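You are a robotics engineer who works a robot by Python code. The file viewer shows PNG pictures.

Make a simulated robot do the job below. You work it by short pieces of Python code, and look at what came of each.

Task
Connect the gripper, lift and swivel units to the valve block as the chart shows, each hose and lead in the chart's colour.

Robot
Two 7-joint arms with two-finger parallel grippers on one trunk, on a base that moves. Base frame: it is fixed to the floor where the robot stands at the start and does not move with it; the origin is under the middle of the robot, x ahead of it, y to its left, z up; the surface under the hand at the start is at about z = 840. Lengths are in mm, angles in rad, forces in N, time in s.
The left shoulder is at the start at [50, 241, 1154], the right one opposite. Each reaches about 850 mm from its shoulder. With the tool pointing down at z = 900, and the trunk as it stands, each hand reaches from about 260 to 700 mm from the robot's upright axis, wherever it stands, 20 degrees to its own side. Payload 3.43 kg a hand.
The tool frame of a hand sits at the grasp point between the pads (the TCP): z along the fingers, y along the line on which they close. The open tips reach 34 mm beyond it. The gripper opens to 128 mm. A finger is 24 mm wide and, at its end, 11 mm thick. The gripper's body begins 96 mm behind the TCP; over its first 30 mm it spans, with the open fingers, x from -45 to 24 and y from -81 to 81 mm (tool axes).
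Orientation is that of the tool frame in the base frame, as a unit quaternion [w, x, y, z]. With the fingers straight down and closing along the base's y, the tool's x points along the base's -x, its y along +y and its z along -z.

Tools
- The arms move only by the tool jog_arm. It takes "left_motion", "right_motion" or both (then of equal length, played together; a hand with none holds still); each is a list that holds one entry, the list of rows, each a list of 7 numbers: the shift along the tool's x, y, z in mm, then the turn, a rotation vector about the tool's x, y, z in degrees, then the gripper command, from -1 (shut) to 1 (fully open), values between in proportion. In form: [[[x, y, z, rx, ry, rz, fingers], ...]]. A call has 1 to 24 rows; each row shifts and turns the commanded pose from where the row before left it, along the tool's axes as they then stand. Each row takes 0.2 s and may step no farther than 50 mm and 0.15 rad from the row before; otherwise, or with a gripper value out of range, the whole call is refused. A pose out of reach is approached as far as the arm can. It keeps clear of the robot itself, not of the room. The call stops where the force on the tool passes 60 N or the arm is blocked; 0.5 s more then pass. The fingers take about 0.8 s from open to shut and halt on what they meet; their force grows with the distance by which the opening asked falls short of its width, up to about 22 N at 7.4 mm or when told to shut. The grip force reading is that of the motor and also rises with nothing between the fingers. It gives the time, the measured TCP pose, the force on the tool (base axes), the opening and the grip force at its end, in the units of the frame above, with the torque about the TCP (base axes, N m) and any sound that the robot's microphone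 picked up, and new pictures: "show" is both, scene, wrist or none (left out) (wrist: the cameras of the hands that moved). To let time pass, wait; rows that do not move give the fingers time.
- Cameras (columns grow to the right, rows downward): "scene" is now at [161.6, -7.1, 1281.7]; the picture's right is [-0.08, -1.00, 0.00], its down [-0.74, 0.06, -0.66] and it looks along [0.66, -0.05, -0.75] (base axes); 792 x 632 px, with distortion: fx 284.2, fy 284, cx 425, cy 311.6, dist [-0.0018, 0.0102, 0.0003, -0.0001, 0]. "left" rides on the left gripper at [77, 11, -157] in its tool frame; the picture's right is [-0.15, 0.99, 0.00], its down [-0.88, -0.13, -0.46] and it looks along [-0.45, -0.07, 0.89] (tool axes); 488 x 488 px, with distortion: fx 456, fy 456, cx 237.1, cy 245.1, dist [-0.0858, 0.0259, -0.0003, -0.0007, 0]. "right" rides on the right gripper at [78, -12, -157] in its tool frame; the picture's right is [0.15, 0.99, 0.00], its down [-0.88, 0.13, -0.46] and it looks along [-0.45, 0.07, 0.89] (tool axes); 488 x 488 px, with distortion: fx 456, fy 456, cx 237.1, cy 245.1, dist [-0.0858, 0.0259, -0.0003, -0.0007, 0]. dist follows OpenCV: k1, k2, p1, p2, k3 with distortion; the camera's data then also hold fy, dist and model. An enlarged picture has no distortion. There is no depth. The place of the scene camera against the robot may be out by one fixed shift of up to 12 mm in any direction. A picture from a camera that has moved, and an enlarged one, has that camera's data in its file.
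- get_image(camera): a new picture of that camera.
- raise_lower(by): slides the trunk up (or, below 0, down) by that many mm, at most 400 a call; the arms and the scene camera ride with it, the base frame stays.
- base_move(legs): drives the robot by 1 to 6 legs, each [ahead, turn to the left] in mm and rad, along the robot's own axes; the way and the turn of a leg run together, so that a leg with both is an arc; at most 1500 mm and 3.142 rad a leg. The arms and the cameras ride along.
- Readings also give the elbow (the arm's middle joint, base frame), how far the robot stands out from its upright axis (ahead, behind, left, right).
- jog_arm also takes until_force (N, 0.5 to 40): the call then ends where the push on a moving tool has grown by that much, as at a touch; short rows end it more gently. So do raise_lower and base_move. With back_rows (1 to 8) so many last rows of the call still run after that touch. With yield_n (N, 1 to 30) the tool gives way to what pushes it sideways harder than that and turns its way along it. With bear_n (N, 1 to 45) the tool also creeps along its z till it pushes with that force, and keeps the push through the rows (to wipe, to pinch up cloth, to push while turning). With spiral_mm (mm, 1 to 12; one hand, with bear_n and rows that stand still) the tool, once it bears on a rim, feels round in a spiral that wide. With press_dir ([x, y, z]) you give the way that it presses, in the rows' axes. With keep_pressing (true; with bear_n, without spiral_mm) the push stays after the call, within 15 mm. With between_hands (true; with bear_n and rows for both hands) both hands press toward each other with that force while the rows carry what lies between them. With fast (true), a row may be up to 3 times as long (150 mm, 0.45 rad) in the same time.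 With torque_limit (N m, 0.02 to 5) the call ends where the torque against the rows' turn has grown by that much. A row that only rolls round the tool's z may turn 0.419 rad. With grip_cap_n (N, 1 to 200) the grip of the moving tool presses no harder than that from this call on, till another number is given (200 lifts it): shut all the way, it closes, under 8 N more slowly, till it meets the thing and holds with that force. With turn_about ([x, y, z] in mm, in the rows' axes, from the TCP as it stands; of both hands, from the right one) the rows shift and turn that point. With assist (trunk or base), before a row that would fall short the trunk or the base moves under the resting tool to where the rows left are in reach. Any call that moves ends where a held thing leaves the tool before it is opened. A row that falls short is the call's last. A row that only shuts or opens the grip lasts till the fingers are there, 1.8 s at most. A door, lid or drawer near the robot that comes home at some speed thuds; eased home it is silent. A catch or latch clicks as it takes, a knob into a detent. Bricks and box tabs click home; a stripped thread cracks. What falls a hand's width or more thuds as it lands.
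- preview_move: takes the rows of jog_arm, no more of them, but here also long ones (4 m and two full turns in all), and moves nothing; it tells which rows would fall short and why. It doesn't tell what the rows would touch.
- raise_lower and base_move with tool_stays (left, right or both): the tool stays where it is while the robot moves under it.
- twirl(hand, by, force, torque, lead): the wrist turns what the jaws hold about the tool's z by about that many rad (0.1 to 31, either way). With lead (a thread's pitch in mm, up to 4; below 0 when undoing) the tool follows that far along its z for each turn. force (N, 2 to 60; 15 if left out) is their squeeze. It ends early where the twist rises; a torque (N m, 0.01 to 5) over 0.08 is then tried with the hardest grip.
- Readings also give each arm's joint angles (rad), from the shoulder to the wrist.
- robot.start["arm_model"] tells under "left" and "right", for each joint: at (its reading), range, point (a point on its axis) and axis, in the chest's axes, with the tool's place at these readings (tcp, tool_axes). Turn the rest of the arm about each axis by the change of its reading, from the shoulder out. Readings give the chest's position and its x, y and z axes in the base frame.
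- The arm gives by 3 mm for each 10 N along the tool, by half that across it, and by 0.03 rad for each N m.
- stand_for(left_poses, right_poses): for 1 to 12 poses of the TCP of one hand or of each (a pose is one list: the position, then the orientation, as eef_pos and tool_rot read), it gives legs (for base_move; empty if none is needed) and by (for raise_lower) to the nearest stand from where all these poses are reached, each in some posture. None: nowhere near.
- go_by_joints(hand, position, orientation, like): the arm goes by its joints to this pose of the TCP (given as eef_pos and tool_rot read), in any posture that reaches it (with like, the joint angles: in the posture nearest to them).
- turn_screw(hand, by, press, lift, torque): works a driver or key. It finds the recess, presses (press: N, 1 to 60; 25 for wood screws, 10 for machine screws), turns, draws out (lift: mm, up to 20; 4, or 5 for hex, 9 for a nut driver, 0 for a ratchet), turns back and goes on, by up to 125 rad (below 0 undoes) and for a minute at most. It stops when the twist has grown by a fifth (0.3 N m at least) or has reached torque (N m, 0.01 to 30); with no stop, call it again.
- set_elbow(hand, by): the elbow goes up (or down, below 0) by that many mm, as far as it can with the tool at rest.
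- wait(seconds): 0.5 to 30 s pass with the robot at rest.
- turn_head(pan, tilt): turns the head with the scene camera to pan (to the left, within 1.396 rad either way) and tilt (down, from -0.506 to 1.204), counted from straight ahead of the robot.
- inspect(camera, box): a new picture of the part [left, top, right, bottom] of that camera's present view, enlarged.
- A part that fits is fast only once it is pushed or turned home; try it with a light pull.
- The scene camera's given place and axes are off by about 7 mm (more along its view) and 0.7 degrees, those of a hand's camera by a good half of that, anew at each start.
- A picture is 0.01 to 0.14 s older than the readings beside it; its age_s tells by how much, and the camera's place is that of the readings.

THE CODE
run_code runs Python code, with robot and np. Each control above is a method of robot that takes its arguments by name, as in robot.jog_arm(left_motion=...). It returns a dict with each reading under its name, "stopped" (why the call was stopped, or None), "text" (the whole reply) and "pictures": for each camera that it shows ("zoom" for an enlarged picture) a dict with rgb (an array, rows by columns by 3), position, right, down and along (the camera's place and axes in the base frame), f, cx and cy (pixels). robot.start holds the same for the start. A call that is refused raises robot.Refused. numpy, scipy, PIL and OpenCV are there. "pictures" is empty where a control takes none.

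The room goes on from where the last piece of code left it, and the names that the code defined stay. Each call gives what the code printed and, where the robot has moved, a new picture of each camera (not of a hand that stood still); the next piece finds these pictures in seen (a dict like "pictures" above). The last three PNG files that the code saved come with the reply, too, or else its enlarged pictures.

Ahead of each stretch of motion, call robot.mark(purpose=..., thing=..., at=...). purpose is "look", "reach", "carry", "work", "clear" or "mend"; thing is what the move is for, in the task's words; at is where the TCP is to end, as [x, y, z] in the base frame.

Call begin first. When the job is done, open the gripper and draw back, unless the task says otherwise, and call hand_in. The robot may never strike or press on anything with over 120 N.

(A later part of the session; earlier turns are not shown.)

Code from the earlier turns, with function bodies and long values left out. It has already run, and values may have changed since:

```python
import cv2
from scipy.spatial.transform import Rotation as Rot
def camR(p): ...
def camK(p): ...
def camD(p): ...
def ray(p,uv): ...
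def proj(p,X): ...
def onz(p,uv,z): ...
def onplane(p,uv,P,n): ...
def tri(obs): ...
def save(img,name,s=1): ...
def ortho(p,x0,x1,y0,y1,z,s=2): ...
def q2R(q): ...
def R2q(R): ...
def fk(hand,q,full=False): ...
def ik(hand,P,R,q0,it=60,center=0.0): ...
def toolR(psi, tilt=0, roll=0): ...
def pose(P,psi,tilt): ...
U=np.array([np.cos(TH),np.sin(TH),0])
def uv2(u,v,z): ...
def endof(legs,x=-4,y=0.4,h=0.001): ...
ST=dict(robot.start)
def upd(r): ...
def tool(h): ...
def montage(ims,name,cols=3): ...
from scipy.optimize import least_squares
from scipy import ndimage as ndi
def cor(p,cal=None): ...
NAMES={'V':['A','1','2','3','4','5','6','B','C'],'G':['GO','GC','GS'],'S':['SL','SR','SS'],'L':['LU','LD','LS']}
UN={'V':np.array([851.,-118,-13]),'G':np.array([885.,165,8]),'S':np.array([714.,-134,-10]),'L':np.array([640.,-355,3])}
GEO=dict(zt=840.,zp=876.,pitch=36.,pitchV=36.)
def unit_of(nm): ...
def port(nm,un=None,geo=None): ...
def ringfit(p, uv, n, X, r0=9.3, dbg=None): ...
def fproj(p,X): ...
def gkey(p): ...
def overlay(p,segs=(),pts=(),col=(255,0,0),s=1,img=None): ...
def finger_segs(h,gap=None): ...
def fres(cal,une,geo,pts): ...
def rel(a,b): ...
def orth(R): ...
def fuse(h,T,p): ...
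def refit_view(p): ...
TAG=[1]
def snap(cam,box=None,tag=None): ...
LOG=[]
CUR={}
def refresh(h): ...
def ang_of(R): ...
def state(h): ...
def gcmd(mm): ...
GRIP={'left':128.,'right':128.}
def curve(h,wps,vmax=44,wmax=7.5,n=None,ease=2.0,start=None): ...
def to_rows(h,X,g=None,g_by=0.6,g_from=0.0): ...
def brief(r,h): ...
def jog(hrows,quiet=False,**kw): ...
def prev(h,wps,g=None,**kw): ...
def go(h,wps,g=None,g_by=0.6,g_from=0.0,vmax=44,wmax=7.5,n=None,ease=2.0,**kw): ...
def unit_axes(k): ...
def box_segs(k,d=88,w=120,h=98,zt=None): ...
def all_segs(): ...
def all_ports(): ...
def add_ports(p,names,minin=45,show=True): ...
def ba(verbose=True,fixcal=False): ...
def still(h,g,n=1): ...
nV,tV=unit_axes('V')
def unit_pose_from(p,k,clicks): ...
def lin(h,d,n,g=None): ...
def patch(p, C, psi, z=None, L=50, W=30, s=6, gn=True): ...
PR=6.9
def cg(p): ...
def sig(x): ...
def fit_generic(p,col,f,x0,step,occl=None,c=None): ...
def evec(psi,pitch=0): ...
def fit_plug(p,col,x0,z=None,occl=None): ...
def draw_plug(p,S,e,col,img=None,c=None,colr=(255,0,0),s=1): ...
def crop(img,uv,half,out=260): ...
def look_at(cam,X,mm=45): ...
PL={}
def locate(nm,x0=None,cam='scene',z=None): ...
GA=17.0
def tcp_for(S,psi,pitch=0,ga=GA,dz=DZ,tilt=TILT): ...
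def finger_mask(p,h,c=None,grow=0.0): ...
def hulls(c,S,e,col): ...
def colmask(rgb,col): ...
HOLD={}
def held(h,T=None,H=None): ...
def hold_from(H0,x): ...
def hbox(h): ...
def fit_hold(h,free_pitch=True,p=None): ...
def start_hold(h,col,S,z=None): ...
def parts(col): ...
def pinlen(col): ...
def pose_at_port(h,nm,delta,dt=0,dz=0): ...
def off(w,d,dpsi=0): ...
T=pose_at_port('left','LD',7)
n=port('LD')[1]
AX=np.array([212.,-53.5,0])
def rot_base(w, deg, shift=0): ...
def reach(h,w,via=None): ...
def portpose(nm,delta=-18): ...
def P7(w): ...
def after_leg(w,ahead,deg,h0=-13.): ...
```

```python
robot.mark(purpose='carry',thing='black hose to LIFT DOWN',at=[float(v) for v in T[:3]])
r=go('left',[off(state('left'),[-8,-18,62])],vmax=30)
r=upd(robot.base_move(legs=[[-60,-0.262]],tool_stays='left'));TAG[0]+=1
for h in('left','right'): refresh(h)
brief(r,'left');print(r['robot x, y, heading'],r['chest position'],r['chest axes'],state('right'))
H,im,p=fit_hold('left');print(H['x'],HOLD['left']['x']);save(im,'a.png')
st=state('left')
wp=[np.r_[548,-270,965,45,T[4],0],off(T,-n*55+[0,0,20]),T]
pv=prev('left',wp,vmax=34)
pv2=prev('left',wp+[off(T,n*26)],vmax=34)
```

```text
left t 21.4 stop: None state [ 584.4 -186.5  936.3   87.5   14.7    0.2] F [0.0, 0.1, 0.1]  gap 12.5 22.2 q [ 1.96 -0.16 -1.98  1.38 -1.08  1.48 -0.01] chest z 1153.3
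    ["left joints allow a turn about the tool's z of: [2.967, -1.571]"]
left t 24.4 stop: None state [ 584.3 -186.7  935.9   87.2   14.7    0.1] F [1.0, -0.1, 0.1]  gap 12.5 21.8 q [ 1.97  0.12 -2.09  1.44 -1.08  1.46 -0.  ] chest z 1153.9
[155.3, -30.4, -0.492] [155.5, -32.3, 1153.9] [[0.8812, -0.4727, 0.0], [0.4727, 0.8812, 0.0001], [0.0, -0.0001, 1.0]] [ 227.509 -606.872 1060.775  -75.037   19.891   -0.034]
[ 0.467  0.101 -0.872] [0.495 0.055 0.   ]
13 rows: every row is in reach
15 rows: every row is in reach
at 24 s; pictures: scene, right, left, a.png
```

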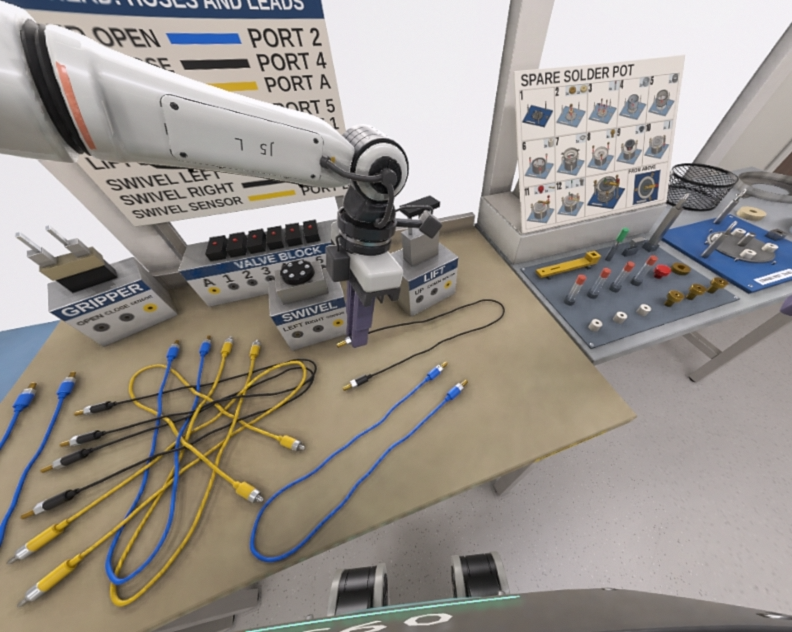

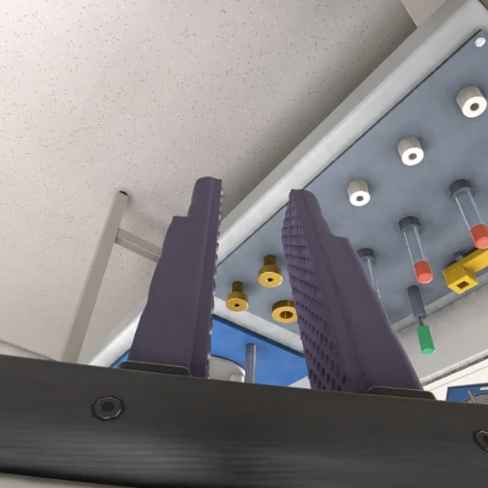

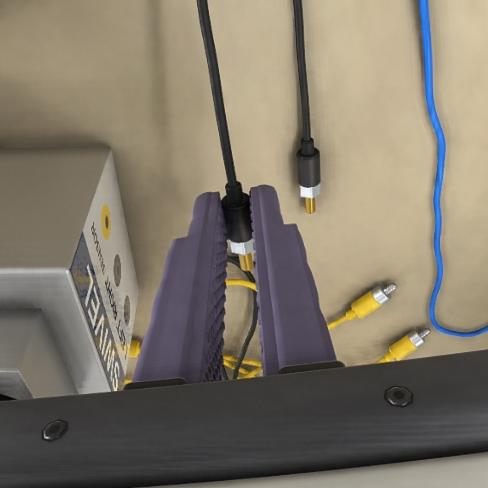

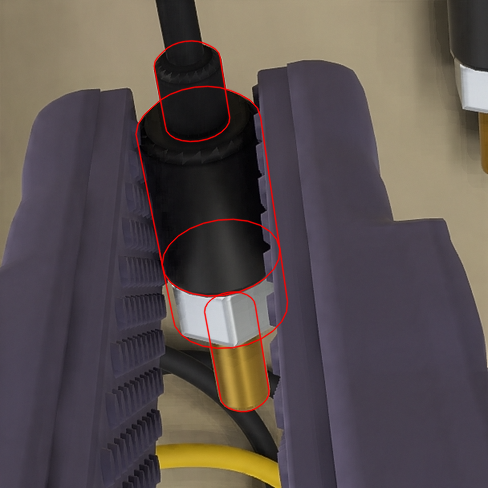

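```python
r=go('left',wp,vmax=34);print(state('left')-T)
H,im,p=fit_hold('left');print(H['x'],HOLD['left']['x'])
ps=look_at('scene',port('LD')[0]-n*10)
save(overlay(cg(ps),pts=all_ports(),img=draw_plug(ps,*held('left'),'K')),'b.png');save(overlay(cor(p),pts=all_ports(),img=im),'a.png')
```

```text
left t 27.5 stop: None state [ 582.  -365.4  908.8    2.8   14.5   -0.1] F [-0.1, -0.1, 0.8]  gap 12.5 21.7 q [ 1.75 -0.29 -1.96  0.92 -1.41  1.36 -1.42] chest z 1154.0
    ["left joints allow a turn about the tool's z of: [1.571, -1.222]"]
[ 0.47   0.345  1.025 -0.13  -0.144 -0.124]
[ 0.352  0.107 -0.795] [0.495 0.055 0.   ]
at 28 s; pictures: scene, left, b.png, a.png
```

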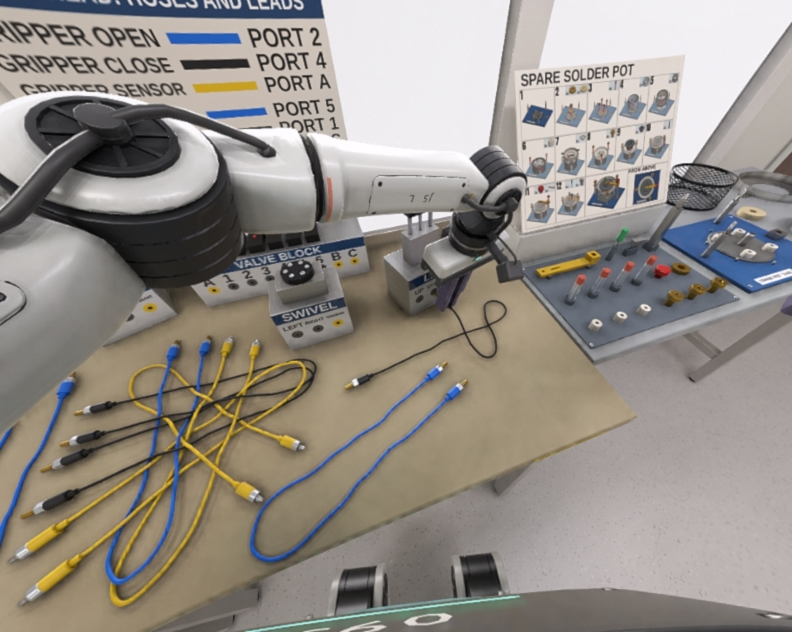

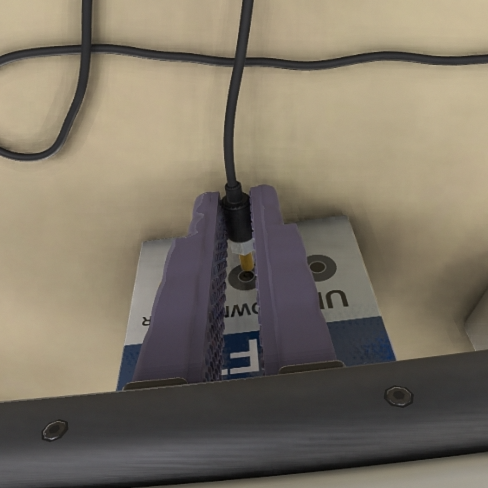

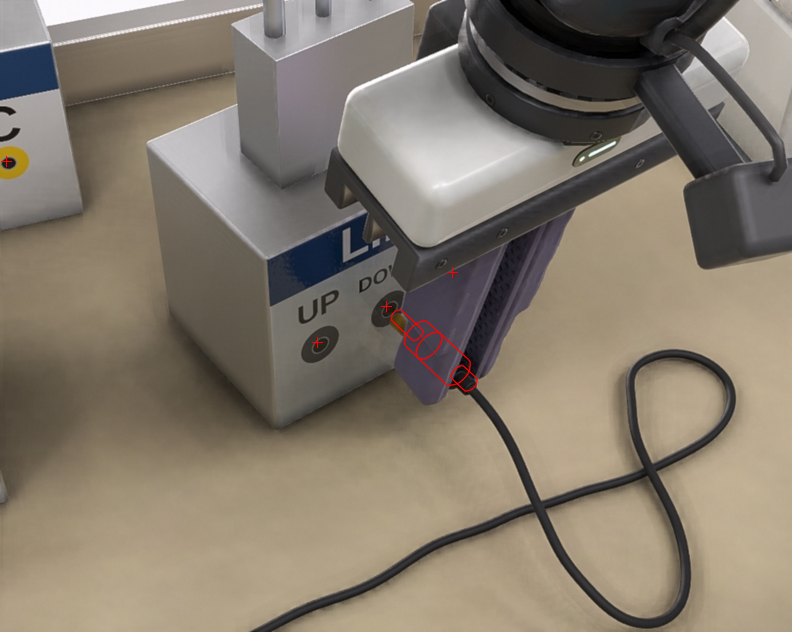

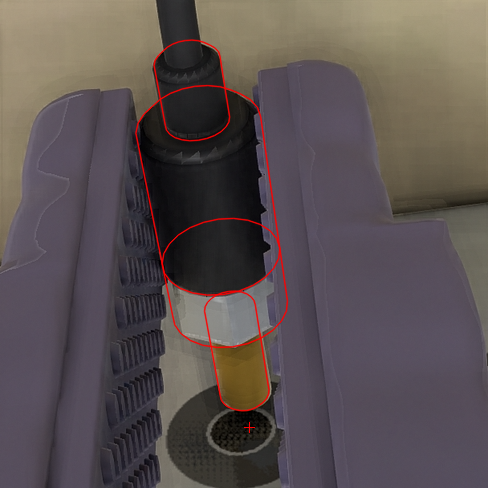

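```python
def ringfit2(c,rgb,X,n,occl=None,r0=9.5):
    t=np.array([-n[1],n[0],0]);z=np.array([0,0,1.]);C=np.array(X,float);ch=rgb[...,2].astype(np.float32)
    if occl is not None: ch[occl]=np.nan
    ang=np.radians(np.arange(0,360,3));D=np.cos(ang)[:,None]*t+np.sin(ang)[:,None]*z
    for it,wd in enumerate((3.6,2.0,1.2)):
        rr=np.arange(r0-wd,r0+wd,0.1);P=C+rr[None,:,None]*D[:,None,:]
        w=proj(c,P.reshape(-1,3)).reshape(len(ang),len(rr),2)
        v=ndi.map_coordinates(ch,[w[...,1],w[...,0]],order=1,cval=np.nan)
        d=np.nan_to_num(ndi.gaussian_filter1d(v,2.0,axis=1,order=1,truncate=2.5))
        k=d.argmax(1);s=d.max(1);ok=(k>1)&(k<len(rr)-2)&(s>max(1.0,0.35*np.percentile(s,88)))
        pts=np.c_[np.cos(ang),np.sin(ang)][ok]*rr[k[ok],None]
        if len(pts)<14: return None
        g=np.arange(-wd,wd+.01,0.2);GX,GY=np.meshgrid(g,g)
        sc_=np.exp(-((np.hypot(pts[:,0]-GX[...,None],pts[:,1]-GY[...,None])-r0)/0.25)**2).sum(-1);j=np.unravel_index(sc_.argmax(),sc_.shape)
        f=least_squares(lambda x:np.hypot(*(pts-x).T)-r0,[GX[j],GY[j]],loss='cauchy',f_scale=0.12)
        C=C+f.x[0]*t+f.x[1]*z
    inl=np.abs(f.fun)<0.25;N=pts[inl]-f.x;N/=np.linalg.norm(N,axis=1)[:,None]
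    if inl.sum()<14: return None
    info=N.T@N/(0.12**2*25);cov=np.linalg.inv(info+np.eye(2)*0.01)+np.eye(2)*0.05**2
    return C,cov,int(inl.sum())
def occl_mask(p,h,c):
    M=finger_mask(p,h,c,0.9).astype(np.uint8)
    if HOLD.get(h):
        for _,l,hh in hulls(c,*held(h,p['T'] if p['cam']==h else None),HOLD[h]['col']): cv2.fillConvexPoly(M,hh.astype(np.int32),1)
    return cv2.dilate(M,np.ones((3,3),np.uint8))>0
PLUGGED={}
def local_pose(h,nm,show=True):
    k=unit_of(nm);N=NAMES[k];X0,n=port(nm);t=np.array([-n[1],n[0],0]);full=snap(h);cf=cor(full);ob=[];ims=[]
    for m in N:
        if m in PLUGGED or abs(N.index(m)-N.index(nm))>3: continue
        X=port(m)[0];uv=proj(cf,X)
        if not(15<uv[0]<473 and 15<uv[1]<372): continue
        x0=int(np.clip(uv[0]-41,0,406));y0=int(np.clip(uv[1]-41,0,406));p=snap(h,[x0,y0,x0+82,y0+82]);c=cor(p)
        oc=occl_mask(p,h,c);f=ringfit2(c,p['rgb'],X,n,oc)
        if f is None: continue
        C,cov,ni=f;ob.append((m,p,c,C,np.linalg.cholesky(np.linalg.inv(cov)).T,ni))
        a=np.radians(np.arange(0,361,10));im=p['rgb'].copy()
        cv2.polylines(im,[np.round(proj(c,C+9.5*(np.cos(a)[:,None]*t+np.sin(a)[:,None]*[0,0,1]))*16).astype(np.int32)],False,(255,0,0),1,cv2.LINE_AA,4)
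        cv2.putText(im,m,(6,30),0,1,(255,255,255),2);ims.append(im)
    O=cf['position']
    def res(x):
        Rr=Rot.from_rotvec(np.radians(x[3:]));R=[x[:3]/1.1,x[3:]/0.15]
        for m,p,c,C,Wt,ni in ob:
            d=Rr.apply(C-O);o=O+x[:3];X=port(m)[0];Y=o+d*((X-o)@n)/(d@n)-X;R.append(Wt@[Y@t,Y[2]])
        return np.concatenate(R)
    f=least_squares(res,np.zeros(6),loss='soft_l1',f_scale=2.5);x=f.x;Rr=Rot.from_rotvec(np.radians(x[3:])).as_matrix()
    P,R=full['T'];Tt=(O+x[:3]+Rr@(P-O),Rr@R)
    S,e=held(h,Tt);tip=S+e*pinlen(HOLD[h]['col']);d=tip-X0;err=np.array([d@n,d@t,d[2]])
    if show: print('rings',[(m,np.round([(C-port(m)[0])@t,(C-port(m)[0])[2]],2).tolist(),ni) for m,p,c,C,Wt,ni in ob],'corr ntz',np.round([x[:3]@n,x[:3]@t,x[2]],2),'cost',round(f.cost,1),'\n tip-port (n,t,z)',err.round(2),'axis t,z deg',np.degrees([e@t,e[2]]).round(2))
    return err,ob,ims,Tt
err,ob,ims,Tt=local_pose('left','LD')
ps=look_at('scene',port('LD')[0]-n*6,25);c=cg(ps)
for m in('LU','LD'):
    f=ringfit2(c,ps['rgb'],port(m)[0],n,occl_mask(ps,'left',c));print(m,f[0]-port(m)[0],f[2])
save(overlay(c,pts=all_ports(),img=draw_plug(ps,*held('left',Tt),'K')),'b.png');montage(ims,'a.png')
```

```text
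rings [('LU', [-1.03, 0.72], 74), ('LD', [-1.05, 0.69], 46), ('LS', [-1.44, 0.75], 15)] corr ntz [ 0.53  0.79 -1.06] cost 1.6 
 tip-port (n,t,z) [-6.11  1.26 -0.21] axis t,z deg [-0.04 -0.17]
LU [ 0.058 -1.143 -1.674] 120
LD [ 0.063 -1.239 -1.691] 81
at 28 s; pictures: b.png, a.png
```

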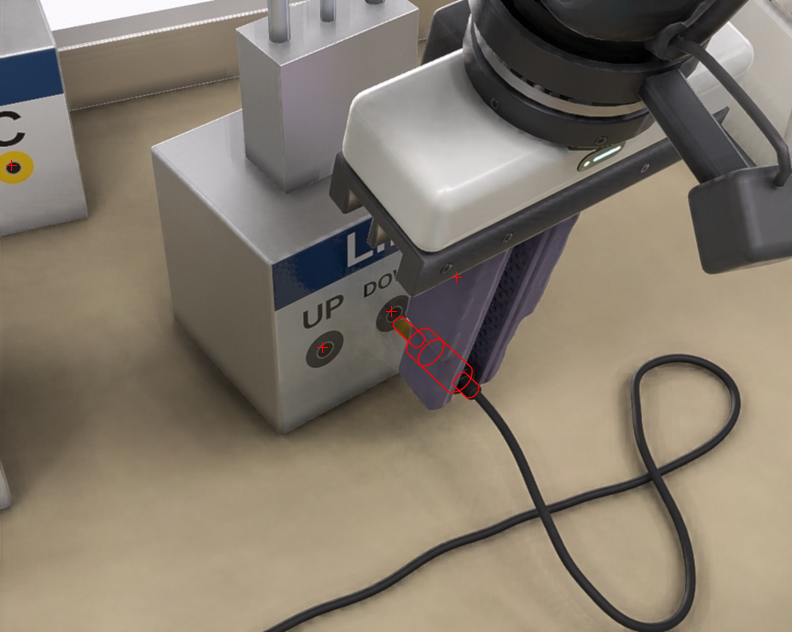

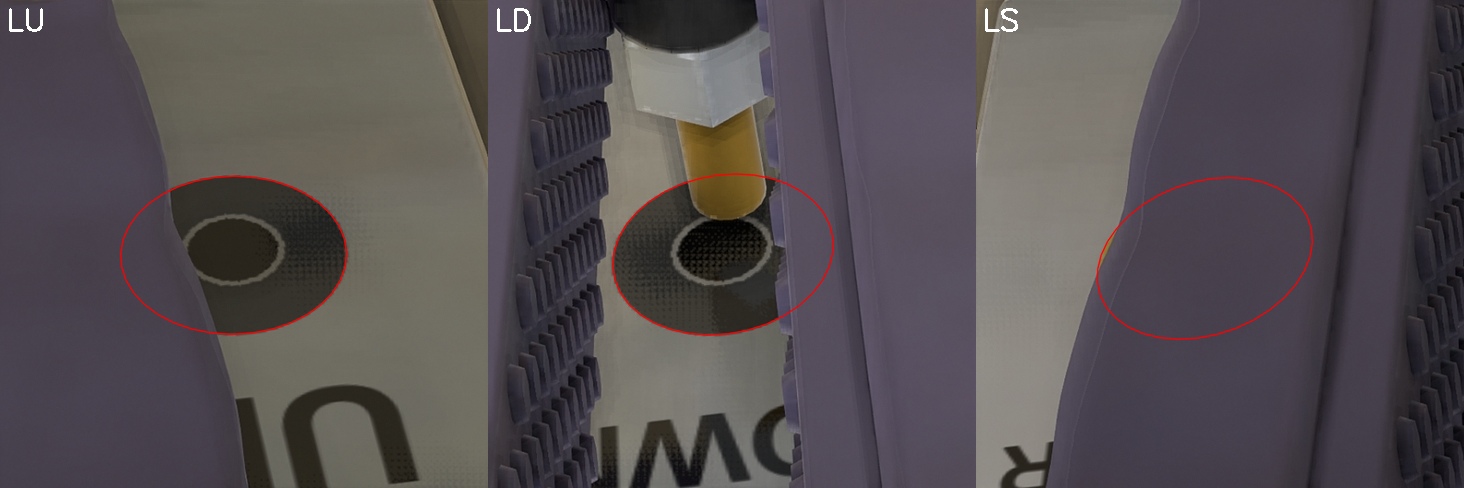

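```python
HOLD['left']['pre']=(state('left'),err)
t=np.array([-n[1],n[0],0])
robot.mark(purpose='work',thing='black hose into LIFT DOWN',at=[float(v) for v in state('left')[:3]+n*21])
tot=-err[0]+14.7+4
rows=lin('left',-err[1]*t-[0,0,err[2]]+n*2,1)+lin('left',n*(tot-2),8)
s_pre=state('left')
r=jog({'left':rows},until_force=18);print(r['text'].split('left_finger_gap')[0]);d=state('left')-s_pre;print(d[:3]@n,d[:3]@t,d[2:])
H,im,p=fit_hold('left');print(H['x'],HOLD['left']['x'])
err2,ob,ims,Tt=local_pose('left','LD')
ps=look_at('scene',port('LD')[0]-n*6,25)
save(overlay(cg(ps),pts=all_ports()),'b.png');save(p['rgb'],'a.png')
```

```text
left t 29.6 stop: None state [ 599.  -365.6  910.2    2.8   13.7    0.3] F [-11.2, 3.9, 1.8]  gap 12.5 21.7 q [ 1.73 -0.29 -1.96  0.83 -1.4   1.38 -1.5 ] chest z 1153.4
    ["left joints allow a turn about the tool's z of: [1.396, -1.222]"]
time: 29.6
left_eef_pos: [598.9, -365.0, 909.6]
left_tool_rot: [0.119, -0.024, 0.993, 0.006]
left_force: [-11.2, 3.9, 1.8]
left_moment: [0.1, 0.3, 0.19]

16.98605431823501 -1.0801403131909992 [ 1.404  0.044 -0.819  0.419]
[0.426 0.04  3.036] [0.495 0.055 0.   ]
rings [('LU', [-0.7, 2.2], 94), ('LS', [-0.37, 1.83], 47)] corr ntz [-0.54  0.42 -1.02] cost 1.4 
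 tip-port (n,t,z) [ 9.25 -0.08  0.55] axis t,z deg [ 0.05 -1.04]
at 30 s; pictures: scene, left, b.png, a.png
```

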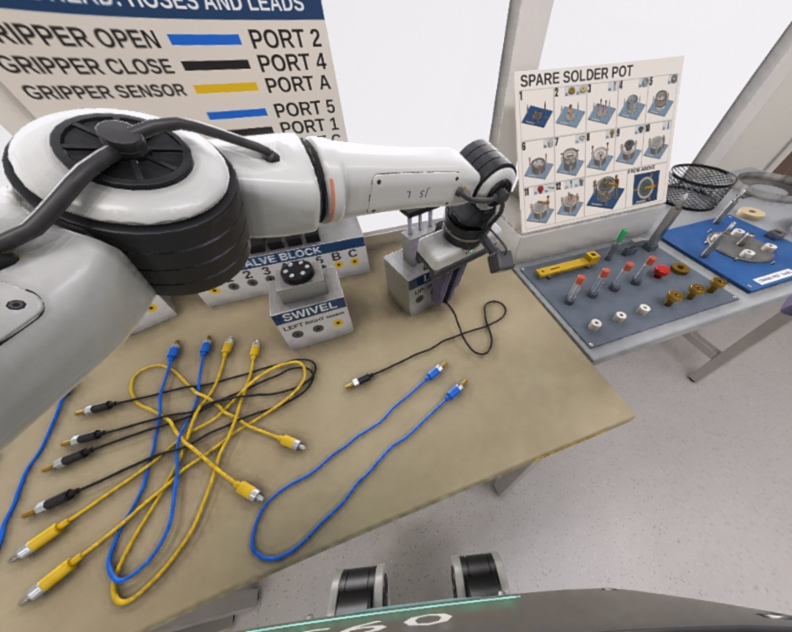

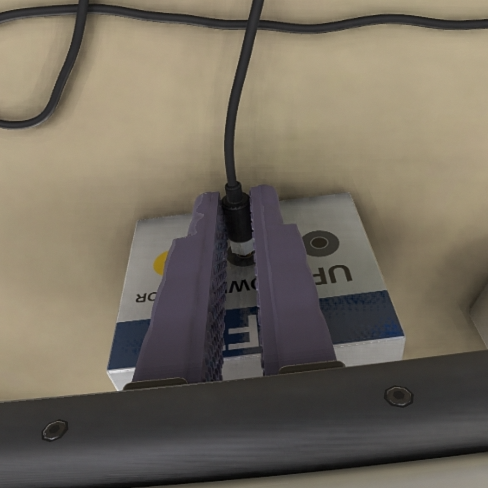

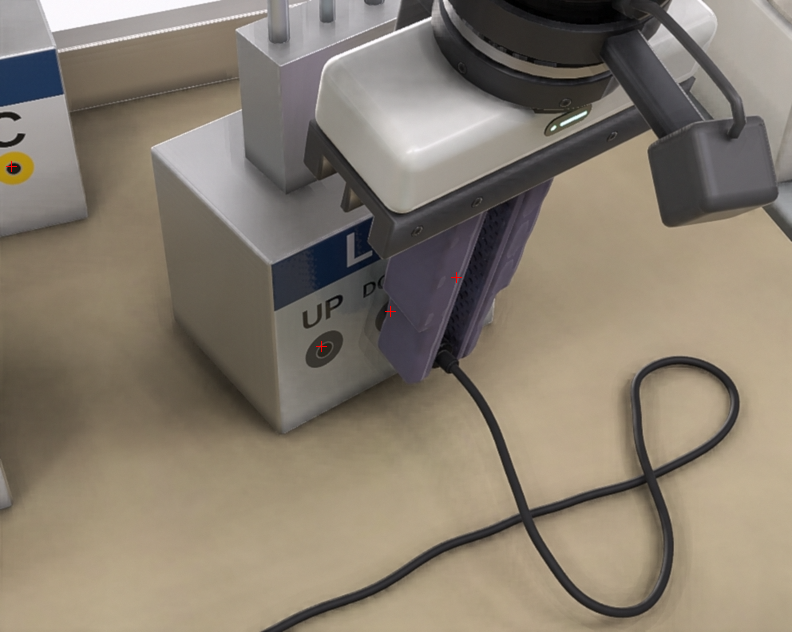

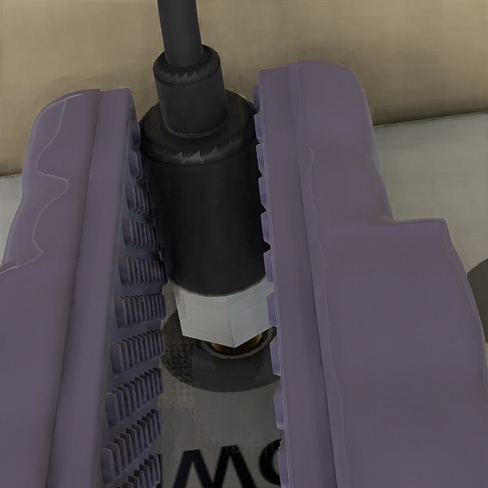

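```python
def depth(h,nm,show=False):
    e,ob,ims,Tt=local_pose(h,nm,show);return e
def fntz(r,h,nm):
    n=port(nm)[1];F=np.array(r.get(h+'_mean force',r[h+'_force']));return np.array([F@n,F@np.array([-n[1],n[0],0]),F[2]]).round(1)
r=jog({'left':lin('left',n*8+t*3.5+[0,0,0.5],3)+still('left',0,2)},until_force=12);print(fntz(r,'left','LD'),depth('left','LD',True))
H,im,p=fit_hold('left');print(H['x'],HOLD['left']['x']);save(p['rgb'],'a.png')
```

```text
left t 30.8 stop: None state [ 603.9 -364.5  910.2    2.3   13.5   -0.3] F [-14.3, -2.5, 1.8] [-14.89, -2.65, 1.51] gap 12.5 21.8 q [ 1.73 -0.28 -1.96  0.84 -1.4   1.36 -1.52] chest z 1154.2
    ["left joints allow a turn about the tool's z of: [1.396, -2.793]", 'heard: snap']
rings [('LU', [-0.53, 2.22], 99), ('LS', [-0.06, 2.16], 56)] corr ntz [-0.72  0.29 -0.89] cost 0.7 
 tip-port (n,t,z) [13.86 -0.06  0.5 ] axis t,z deg [-0.59 -1.26]
[-15.   -1.9   1.5] [13.863 -0.056  0.501]
[ 0.476 -0.125  1.805] [0.495 0.055 0.   ]
at 31 s; pictures: scene, left, a.png
```

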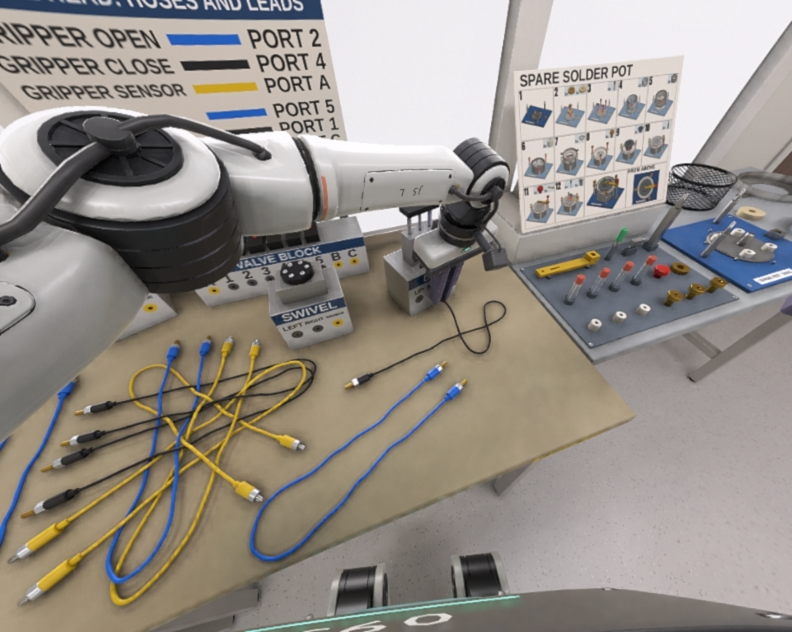

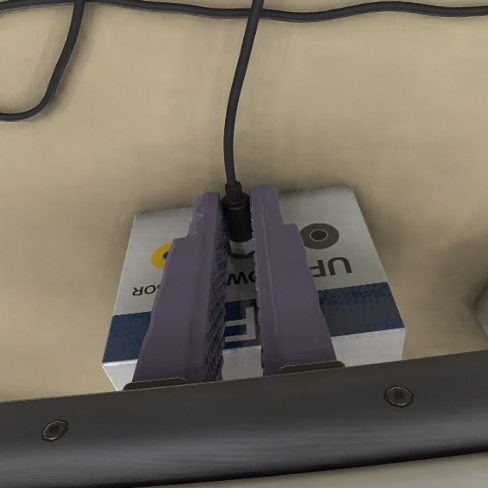

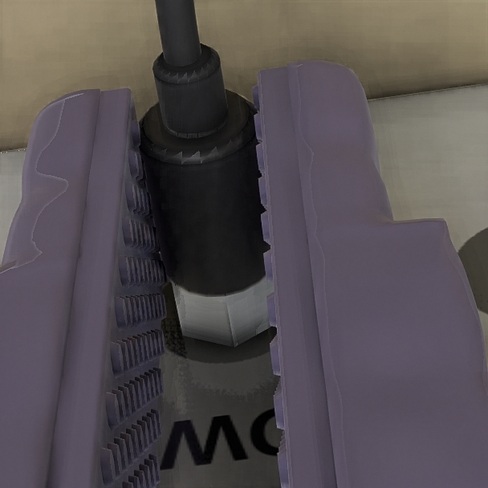

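```python
r=jog({'left':lin('left',-n*15.5-t*3.6-[0,0,0.5],3)+still('left',0,2)});print(fntz(r,'left','LD'),depth('left','LD',True))
H,im,p=fit_hold('left');print(H['x'],HOLD['left']['x']);save(p['rgb'],'a.png')
```

```text
left t 31.9 stop: None state [ 602.7 -365.   908.7    3.    15.    -0.1] F [3.9, -0.2, 1.1] [3.32, 0.57, 0.61] gap 12.5 21.8 q [ 1.73 -0.29 -1.97  0.85 -1.42  1.37 -1.48] chest z 1153.7
    ["left joints allow a turn about the tool's z of: [1.396, -1.222]"]
rings [('LU', [-0.41, 1.18], 100), ('LS', [-0.18, 1.02], 57)] corr ntz [-0.38  0.25 -0.46] cost 0.4 
 tip-port (n,t,z) [13.92  0.05  0.57] axis t,z deg [0.14 0.3 ]
[3.3 0.4 0.6] [13.92   0.046  0.565]
[0.413 0.016 1.991] [0.495 0.055 0.   ]
at 32 s; pictures: scene, a.png
```

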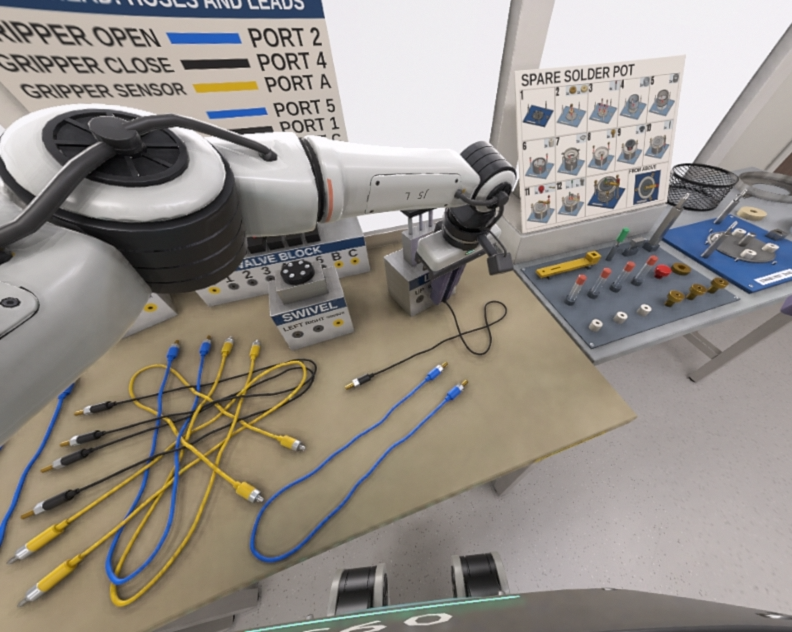

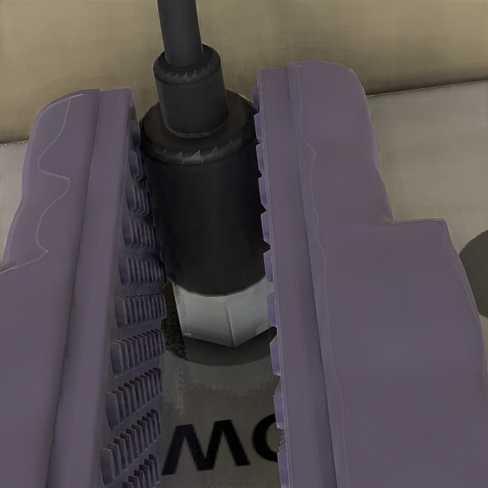

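```python
def compl(h,q,axes,k):
    Rc=np.array(axes).T;P,R,pts,axs=fk(h,q,True);G=P+R@np.array([-10,0,32.]);J=Rc@np.cross(axs,G-pts).T/1000
    c=np.array([k[0],k[0],k[1],k[1],k[2],k[2],k[2]]);C=J@np.diag(c)@J.T*1000
    r=(Rc@G+[0,0,1154])/1000;Jb=np.array([np.cross(Rc[:,i],r) for i in range(3)]).T
    return C+Jb@np.diag([0.0001,0.00014,0.00003])@Jb.T*1000
Lq=LOG[-2][1];B=np.array([n,t,[0,0,1]]).T
Sq=[l for l in LOG if abs(l[1]['time']-11.9)<0.05][0][1]
data=[(Lq,B@[18.3,2.3,-0.9],B@[15.5,3.6,0.5]),(Lq,B@[-4,-6.35,-0.3],B@[-3.4,-3.5,-0.5]),(Lq,B@[-11,4.45,1.8],B@[-9.4,-0.1,0.55]),(Sq,np.array([23.1,-5.3,-0.4]),nV*14.4+[0,0,-0.5])]
f=least_squares(lambda k:np.r_[np.concatenate([compl('left',s['left_joint angles'],s['chest axes'],k)@F-d for s,F,d in data]),(k[0]-k[1])*300],[0.001,0.001,0.005],bounds=(0,1));print(f.x*1000,f.fun.round(1))
KC=f.x
for nm in('A','GS','SL','4'):
    w=portpose(nm);Rc=np.array(ST['chest axes']).T;q,_,_=ik('left',Rc.T@(w[:3]-ST['chest position']),Rc.T@toolR(*w[3:]),ST['left_joint angles'])
    nn=port(nm)[1];Bn=np.array([nn,[-nn[1],nn[0],0],[0,0,1]]);print(nm,q.round(2),Bn@compl('left',q,ST['chest axes'],KC)@nn)
```

```text
[0.102 2.199 3.871] [-0.9 -0.5 -0.3 -0.4 -0.1  0.7  1.2  1.1 -0.8  1.4  1.9  1.  -0.6]
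A [ 1.87  0.84 -2.11  1.36 -1.49  1.11 -2.4 ] [0.563 0.03  0.183]
GS [ 1.95  0.99 -2.21  1.37 -1.53  1.16 -2.15] [0.57  0.066 0.13 ]
SL [ 2.    0.64 -2.14  1.99 -1.65  1.17 -1.52] [ 0.676 -0.007  0.124]
4 [ 1.79  0.51 -2.03  1.23 -1.48  1.16 -2.19] [0.572 0.101 0.118]
at 32 s; pictures: none, as the robot has not moved
```

```python
def obstacles():
    O=[]
    def add(nm,k,s0,s1,t0,t1,z0,z1):
        n,t=unit_axes(k);O.append((nm,np.r_[UN[k][:2],0]+n*(s0+s1)/2+t*(t0+t1)/2+[0,0,(z0+z1)/2],np.array([n,t,[0,0,1]]),np.array([s1-s0,t1-t0,z1-z0])/2))
    for k in'SGL': add(k,k,0,90,-60,60,840,940)
    add('Sup','S',17,73,-38,38,940,972);add('Sdisc','S',19,71,-26,26,972,987)
    add('Lup','L',22,68,-40,40,940,1050);add('Gup','G',22,68,-42,42,940,1065)
    add('V','V',0,90,-175,175,840,940);add('Vsol','V',12,75,-70,145,940,962);add('chart','V',75,110,-230,260,990,1500)
    for m in PLUGGED:
        k=unit_of(m);o=(len(NAMES[k])-1)/2-NAMES[k].index(m);add('plug'+m,k,-36,0,o*36-7,o*36+7,872,886)
    return O
def hand_pts(h,gap):
    g=gap/2;sy=1 if h=='left' else -1
    F=[[x,s*y,z] for s in(1,-1) for x in(-12,0,12) for z in np.arange(34,-97,-10) for y in(g,g+(11.5 if z>-8 else 15.5))]
    w=max(56,g+18);Bd=[[x,y,z] for x in(-24,0,24) for y in np.linspace(-w,w,9) for z in(-96,-125,-150)]+[[x,y,z] for x in(-45,-35) for y in(-22,0,22) for z in(-96,-125,-155)]
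    C=[[77+x,sy*11+y,-165+z] for x in(-20,25) for y in(-24,0,24) for z in(-22,22)]
    W=[[48*np.cos(a),48*np.sin(a),z] for a in np.arange(0,6.28,0.785) for z in(-170,-236,-280)]
    return np.array(F+Bd+C+W,float)
def clearance(h,X,gap=None,skip=()):
    Hp=hand_pts(h,GRIP[h] if gap is None else gap)
    if HOLD.get(h): H=HOLD[h];Hp=np.r_[Hp,[H['S']+H['e']*a+[0,0,z] for a,z in((pinlen(H['col']),0),(0,7),(-28,7),(-36,3))]]
    X=np.r_[[state(h)],X];X=np.concatenate([np.linspace(X[i],X[i+1],4)[1:] for i in range(len(X)-1)]);best={}
    for i,x in enumerate(X):
        P=x[:3]+Hp@toolR(*x[3:]).T
        for nm,c,A,hs in obstacles():
            if nm in skip: continue
            q=np.abs((P-c)@A.T)-hs;d=(np.linalg.norm(np.maximum(q,0),axis=1)+np.minimum(q.max(1),0)).min()
            if nm not in best or d<best[nm][0]: best[nm]=(round(float(d),1),i//3+1)
    return dict(sorted(((k,v) for k,v in best.items() if v[0]<30),key=lambda o:o[1][0]))
def safe_go(h,wps,mark=None,g=None,minc=3.0,skip=(),dry=False,then=None,**kw):
    ck={k:kw[k] for k in('vmax','wmax','n','ease') if k in kw}
    X=curve(h,wps,**ck);gap=max(13,GRIP[h] if g is None else g);cl=clearance(h,X,gap,skip)
    Xp=X if then is None else np.r_[X,[then]]
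    if len(Xp)>24: Xp=Xp[np.unique(np.linspace(0,len(Xp)-1,24).round().astype(int))]
    t=robot.preview_move(**{h+'_motion':[to_rows(h,Xp,g)]})['text'];print(len(X),'rows;',t,'; clearance',cl)
    if 'every row' not in t or (cl and min(v[0] for v in cl.values())<minc): raise RuntimeError('path not clear')
    if dry: return X
    if mark: robot.mark(purpose=mark[0],thing=mark[1],at=[float(v) for v in (mark[2] if len(mark)>2 else X[-1])[:3]])
    return go(h,wps,g,show='none',**kw)
def release(h,nm,thing,up=55,relax=2.0):
    n=port(nm)[1];P,R=CUR[h];d=-R[:,2]*up
    robot.mark(purpose='clear',thing=thing,at=[float(v) for v in P+d])
    k=int(np.ceil(up/40))
    rows=lin(h,n*relax,1,g=19)+still(h,27,1)+lin(h,d*0.18,1,g=27)+lin(h,d*0.82,k,g=27)
    r=jog({h:rows},show='none');PLUGGED[nm]=HOLD[h]['col'];HOLD[h]=None;return r
def gpose(x,z=None): return tcp_for(np.r_[x[:2],GEO['zt']+PR if z is None else z],x[2])
r=release('left','LD','black hose in LIFT DOWN')
pl=snap('left',[170,130,340,300]);save(pl['rgb'],'b.png')
PL['Y1a']=np.array([758.5,15.6,-23.5]);G=gpose(PL['Y1a'])
wp=[np.r_[570,-330,985,0,15,0],np.r_[585,-40,985,-15,15,0],off(G,[-12,5,95]),off(G,[0,0,40])]
r=safe_go('left',wp,('reach','yellow lead for port A',G),g=27,then=G)
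x,f,im,p=locate('Y1a',cam='left');print(x,PL['Y1a']);save(im,'a.png')
```

```text
left t 33.6 stop: None state [ 588.3 -367.4  963.9    2.9   14.6    0.2] F [-0.5, 0.0, 0.3]  gap 26.5 0.1 q [ 1.83 -0.29 -1.9   0.87 -1.37  1.46 -1.48] chest z 1153.7
    ["left joints allow a turn about the tool's z of: [1.396, -0.524]"]
13 rows; every row is in reach ; clearance {'L': (21.6, 1)}
left t 36.7 stop: None state [735.6  25.3 913.3 -23.6  15.   -0.1] F [-0.7, 0.2, 1.0]  gap 26.5 0.1 q [ 2.    1.09 -2.15  1.92 -1.66  1.16 -2.22] chest z 1153.7
    ["left joints allow a turn about the tool's z of: [0.698, -5.236]"]
[756.719  16.75  -23.191] [758.5  15.6 -23.5]
at 37 s; pictures: scene, left, b.png, a.png
```

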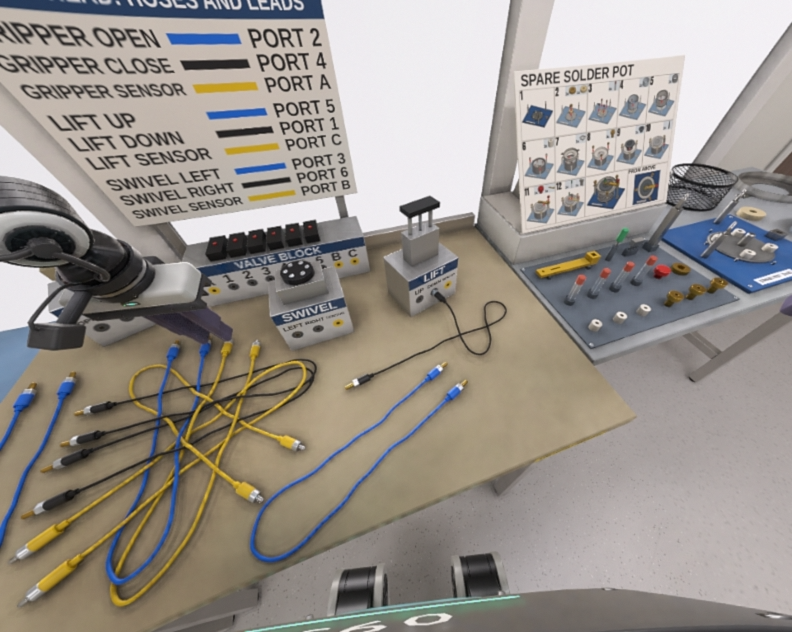

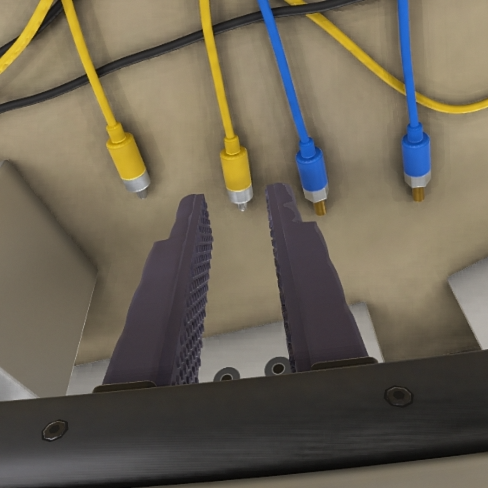

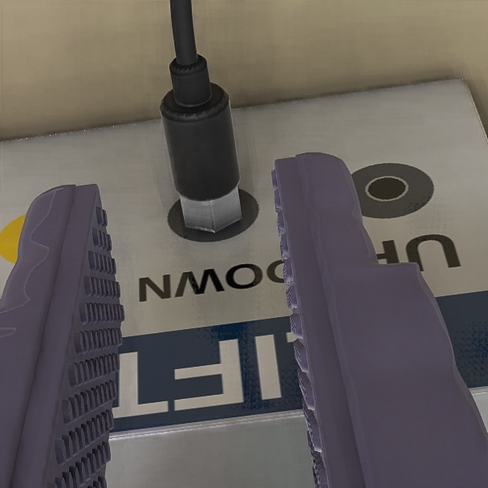

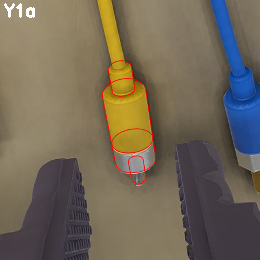

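```python
def grasp(h,nm,x,z=None,dz=-0.6):
    z=GEO['zt']+PR if z is None else z
    G=off(gpose(x,z),[0,0,dz]);G[3]+=360*round((state(h)[3]-G[3])/360);X=curve(h,[G],vmax=20)
    r=jog({h:to_rows(h,X)+still(h,GRIP[h],1)+still(h,0,1)},show='none')
    P,R=CUR[h];e=evec(state(h)[3]);S=P+R[:,2]*((z-P[2])/R[2,2])+e*GA
    start_hold(h,nm[0],S);H,im,p=fit_hold(h,False);HOLD[h]=H;H['name']=nm
    H['x_ref']=fit_hold(h,True,p)[0]['x']
    print('hold S',H['S'].round(1),'x',H['x'].round(2),'free',H['x_ref'].round(2));return im
im0=grasp('left','Y1a',x)
save(im0,'a.png')
T=pose_at_port('left','A',6);n=port('A')[1];st=state('left')
wp=[off(st,[8,0,50]),off(T,-n*35+[0,0,12]),T]
safe_go('left',wp,dry=True,vmax=30,then=off(T,n*22),skip=())
```

```text
left t 38.3 stop: None state [734.4  25.8 877.3 -23.   15.   -0.1] F [-0.2, -0.5, -0.2] [0.19, 0.02, 0.12] gap 12.6 22.4 q [ 1.91  1.09 -2.14  1.92 -1.74  1.1  -2.18] chest z 1155.3
    ["left joints allow a turn about the tool's z of: [0.698, -5.236]"]
hold S [-15.    0.1  34.8] x [-1.51  0.07  0.  ] free [ -0.36  -0.49 -31.88]
6 rows; every row is in reach ; clearance {'V': (6.0, 6)}
at 39 s; pictures: scene, left, a.png
```

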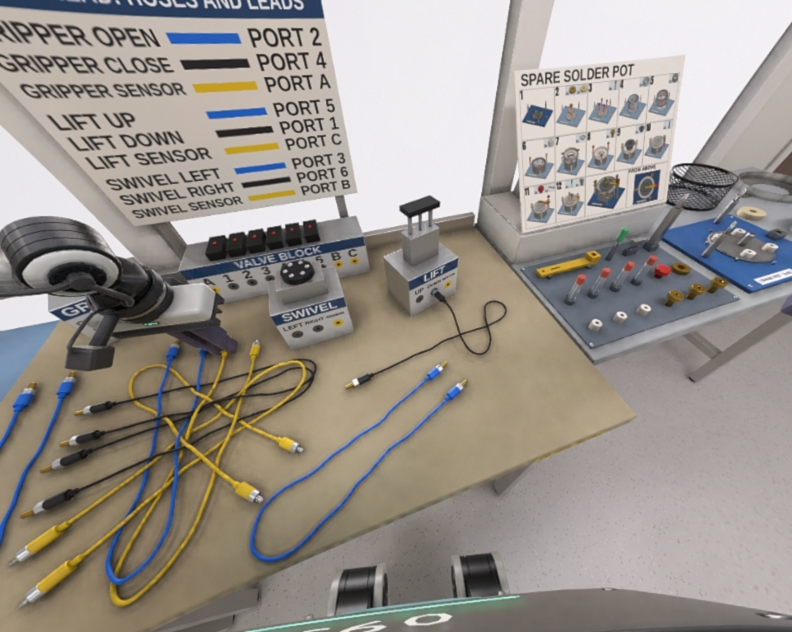

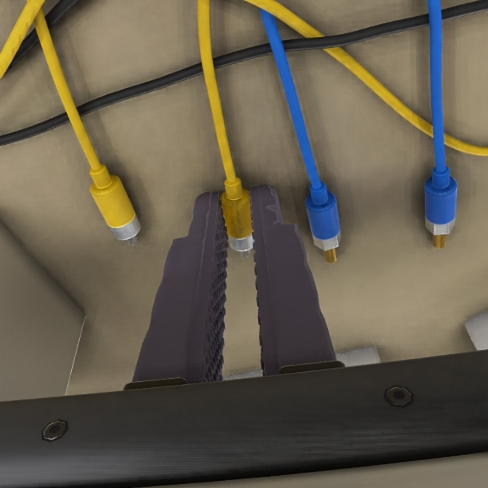

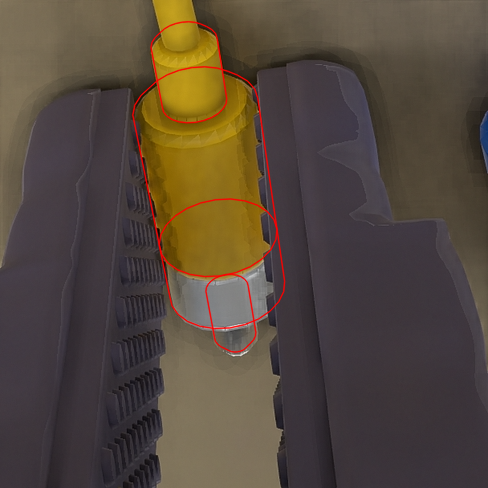

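```python
def slip(h):
    H=HOLD[h];p=snap(h,hbox(h));c=cor(p);out=[]
    if 'ref' not in H: H['ref']=p;return p,[]
    S,e=held(h,p['T']);g=lambda im:cv2.GaussianBlur(cv2.cvtColor(im,cv2.COLOR_RGB2LAB).astype(np.float32),(0,0),1)
    A,B=g(H['ref']['rgb']),g(p['rgb'])
    for X in(S-e*30+[0,0,4],S-e*6+[0,0,6.8]):
        u,v=proj(c,X).round().astype(int);v=int(np.clip(v,56,430));tp=A[v-32:v+32,u-28:u+28];m=cv2.matchTemplate(B[v-56:v+56,u-40:u+40],tp,cv2.TM_CCOEFF_NORMED)
        j=np.unravel_index(m.argmax(),m.shape);out.append((round((j[1]-12)/9.0,2),round((j[0]-24)/9.0,2),round(float(m.max()),2)))
    return p,out
slip('left')
def at_port(h,nm):
    p,s=slip(h);err,ob,ims,Tt=local_pose(h,nm);print(' slip',s)
    HOLD[h]['err']=err;HOLD[h]['Tt']=Tt
    c=cor(p);im=draw_plug(p,*held(h,p['T']),HOLD[h]['col'],c=c)
    montage([im]+ims[:5],'a.png');return err
r=safe_go('left',wp,('carry','yellow lead to port A'),vmax=30,then=off(T,n*22))
err=at_port('left','A')
```

```text
6 rows; every row is in reach ; clearance {'V': (6.0, 6)}
left t 43.8 stop: stopped in row 6 (left hand): the held thing left the tool; the commanded pose is now the measured one state [832.7  21.9 911.7 -14.1  14.8  -0.3] F [-0.6, 0.1, 0.5]  gap 0.0 17.2 q [ 1.86  0.92 -2.04  1.49 -1.56  1.16 -2.34] chest z 1155.3
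    ["left joints allow a turn about the tool's z of: [0.524, -5.236]", 'stopped in row 6 (left hand): the held thing left the tool; the commanded pose is now the measured one']
rings [('1', [-1.22, 0.18], 68), ('2', [-1.3, 0.14], 115), ('3', [-1.48, 0.18], 120)] corr ntz [ 0.4   0.71 -0.53] cost 0.7 
 tip-port (n,t,z) [-14.39   0.28   2.17] axis t,z deg [-0.22 -0.18]
 slip [(np.float64(-0.22), np.float64(-2.67), 0.78), (np.float64(-1.33), np.float64(-2.67), 0.05)]
at 45 s; pictures: scene, left, a.png
```

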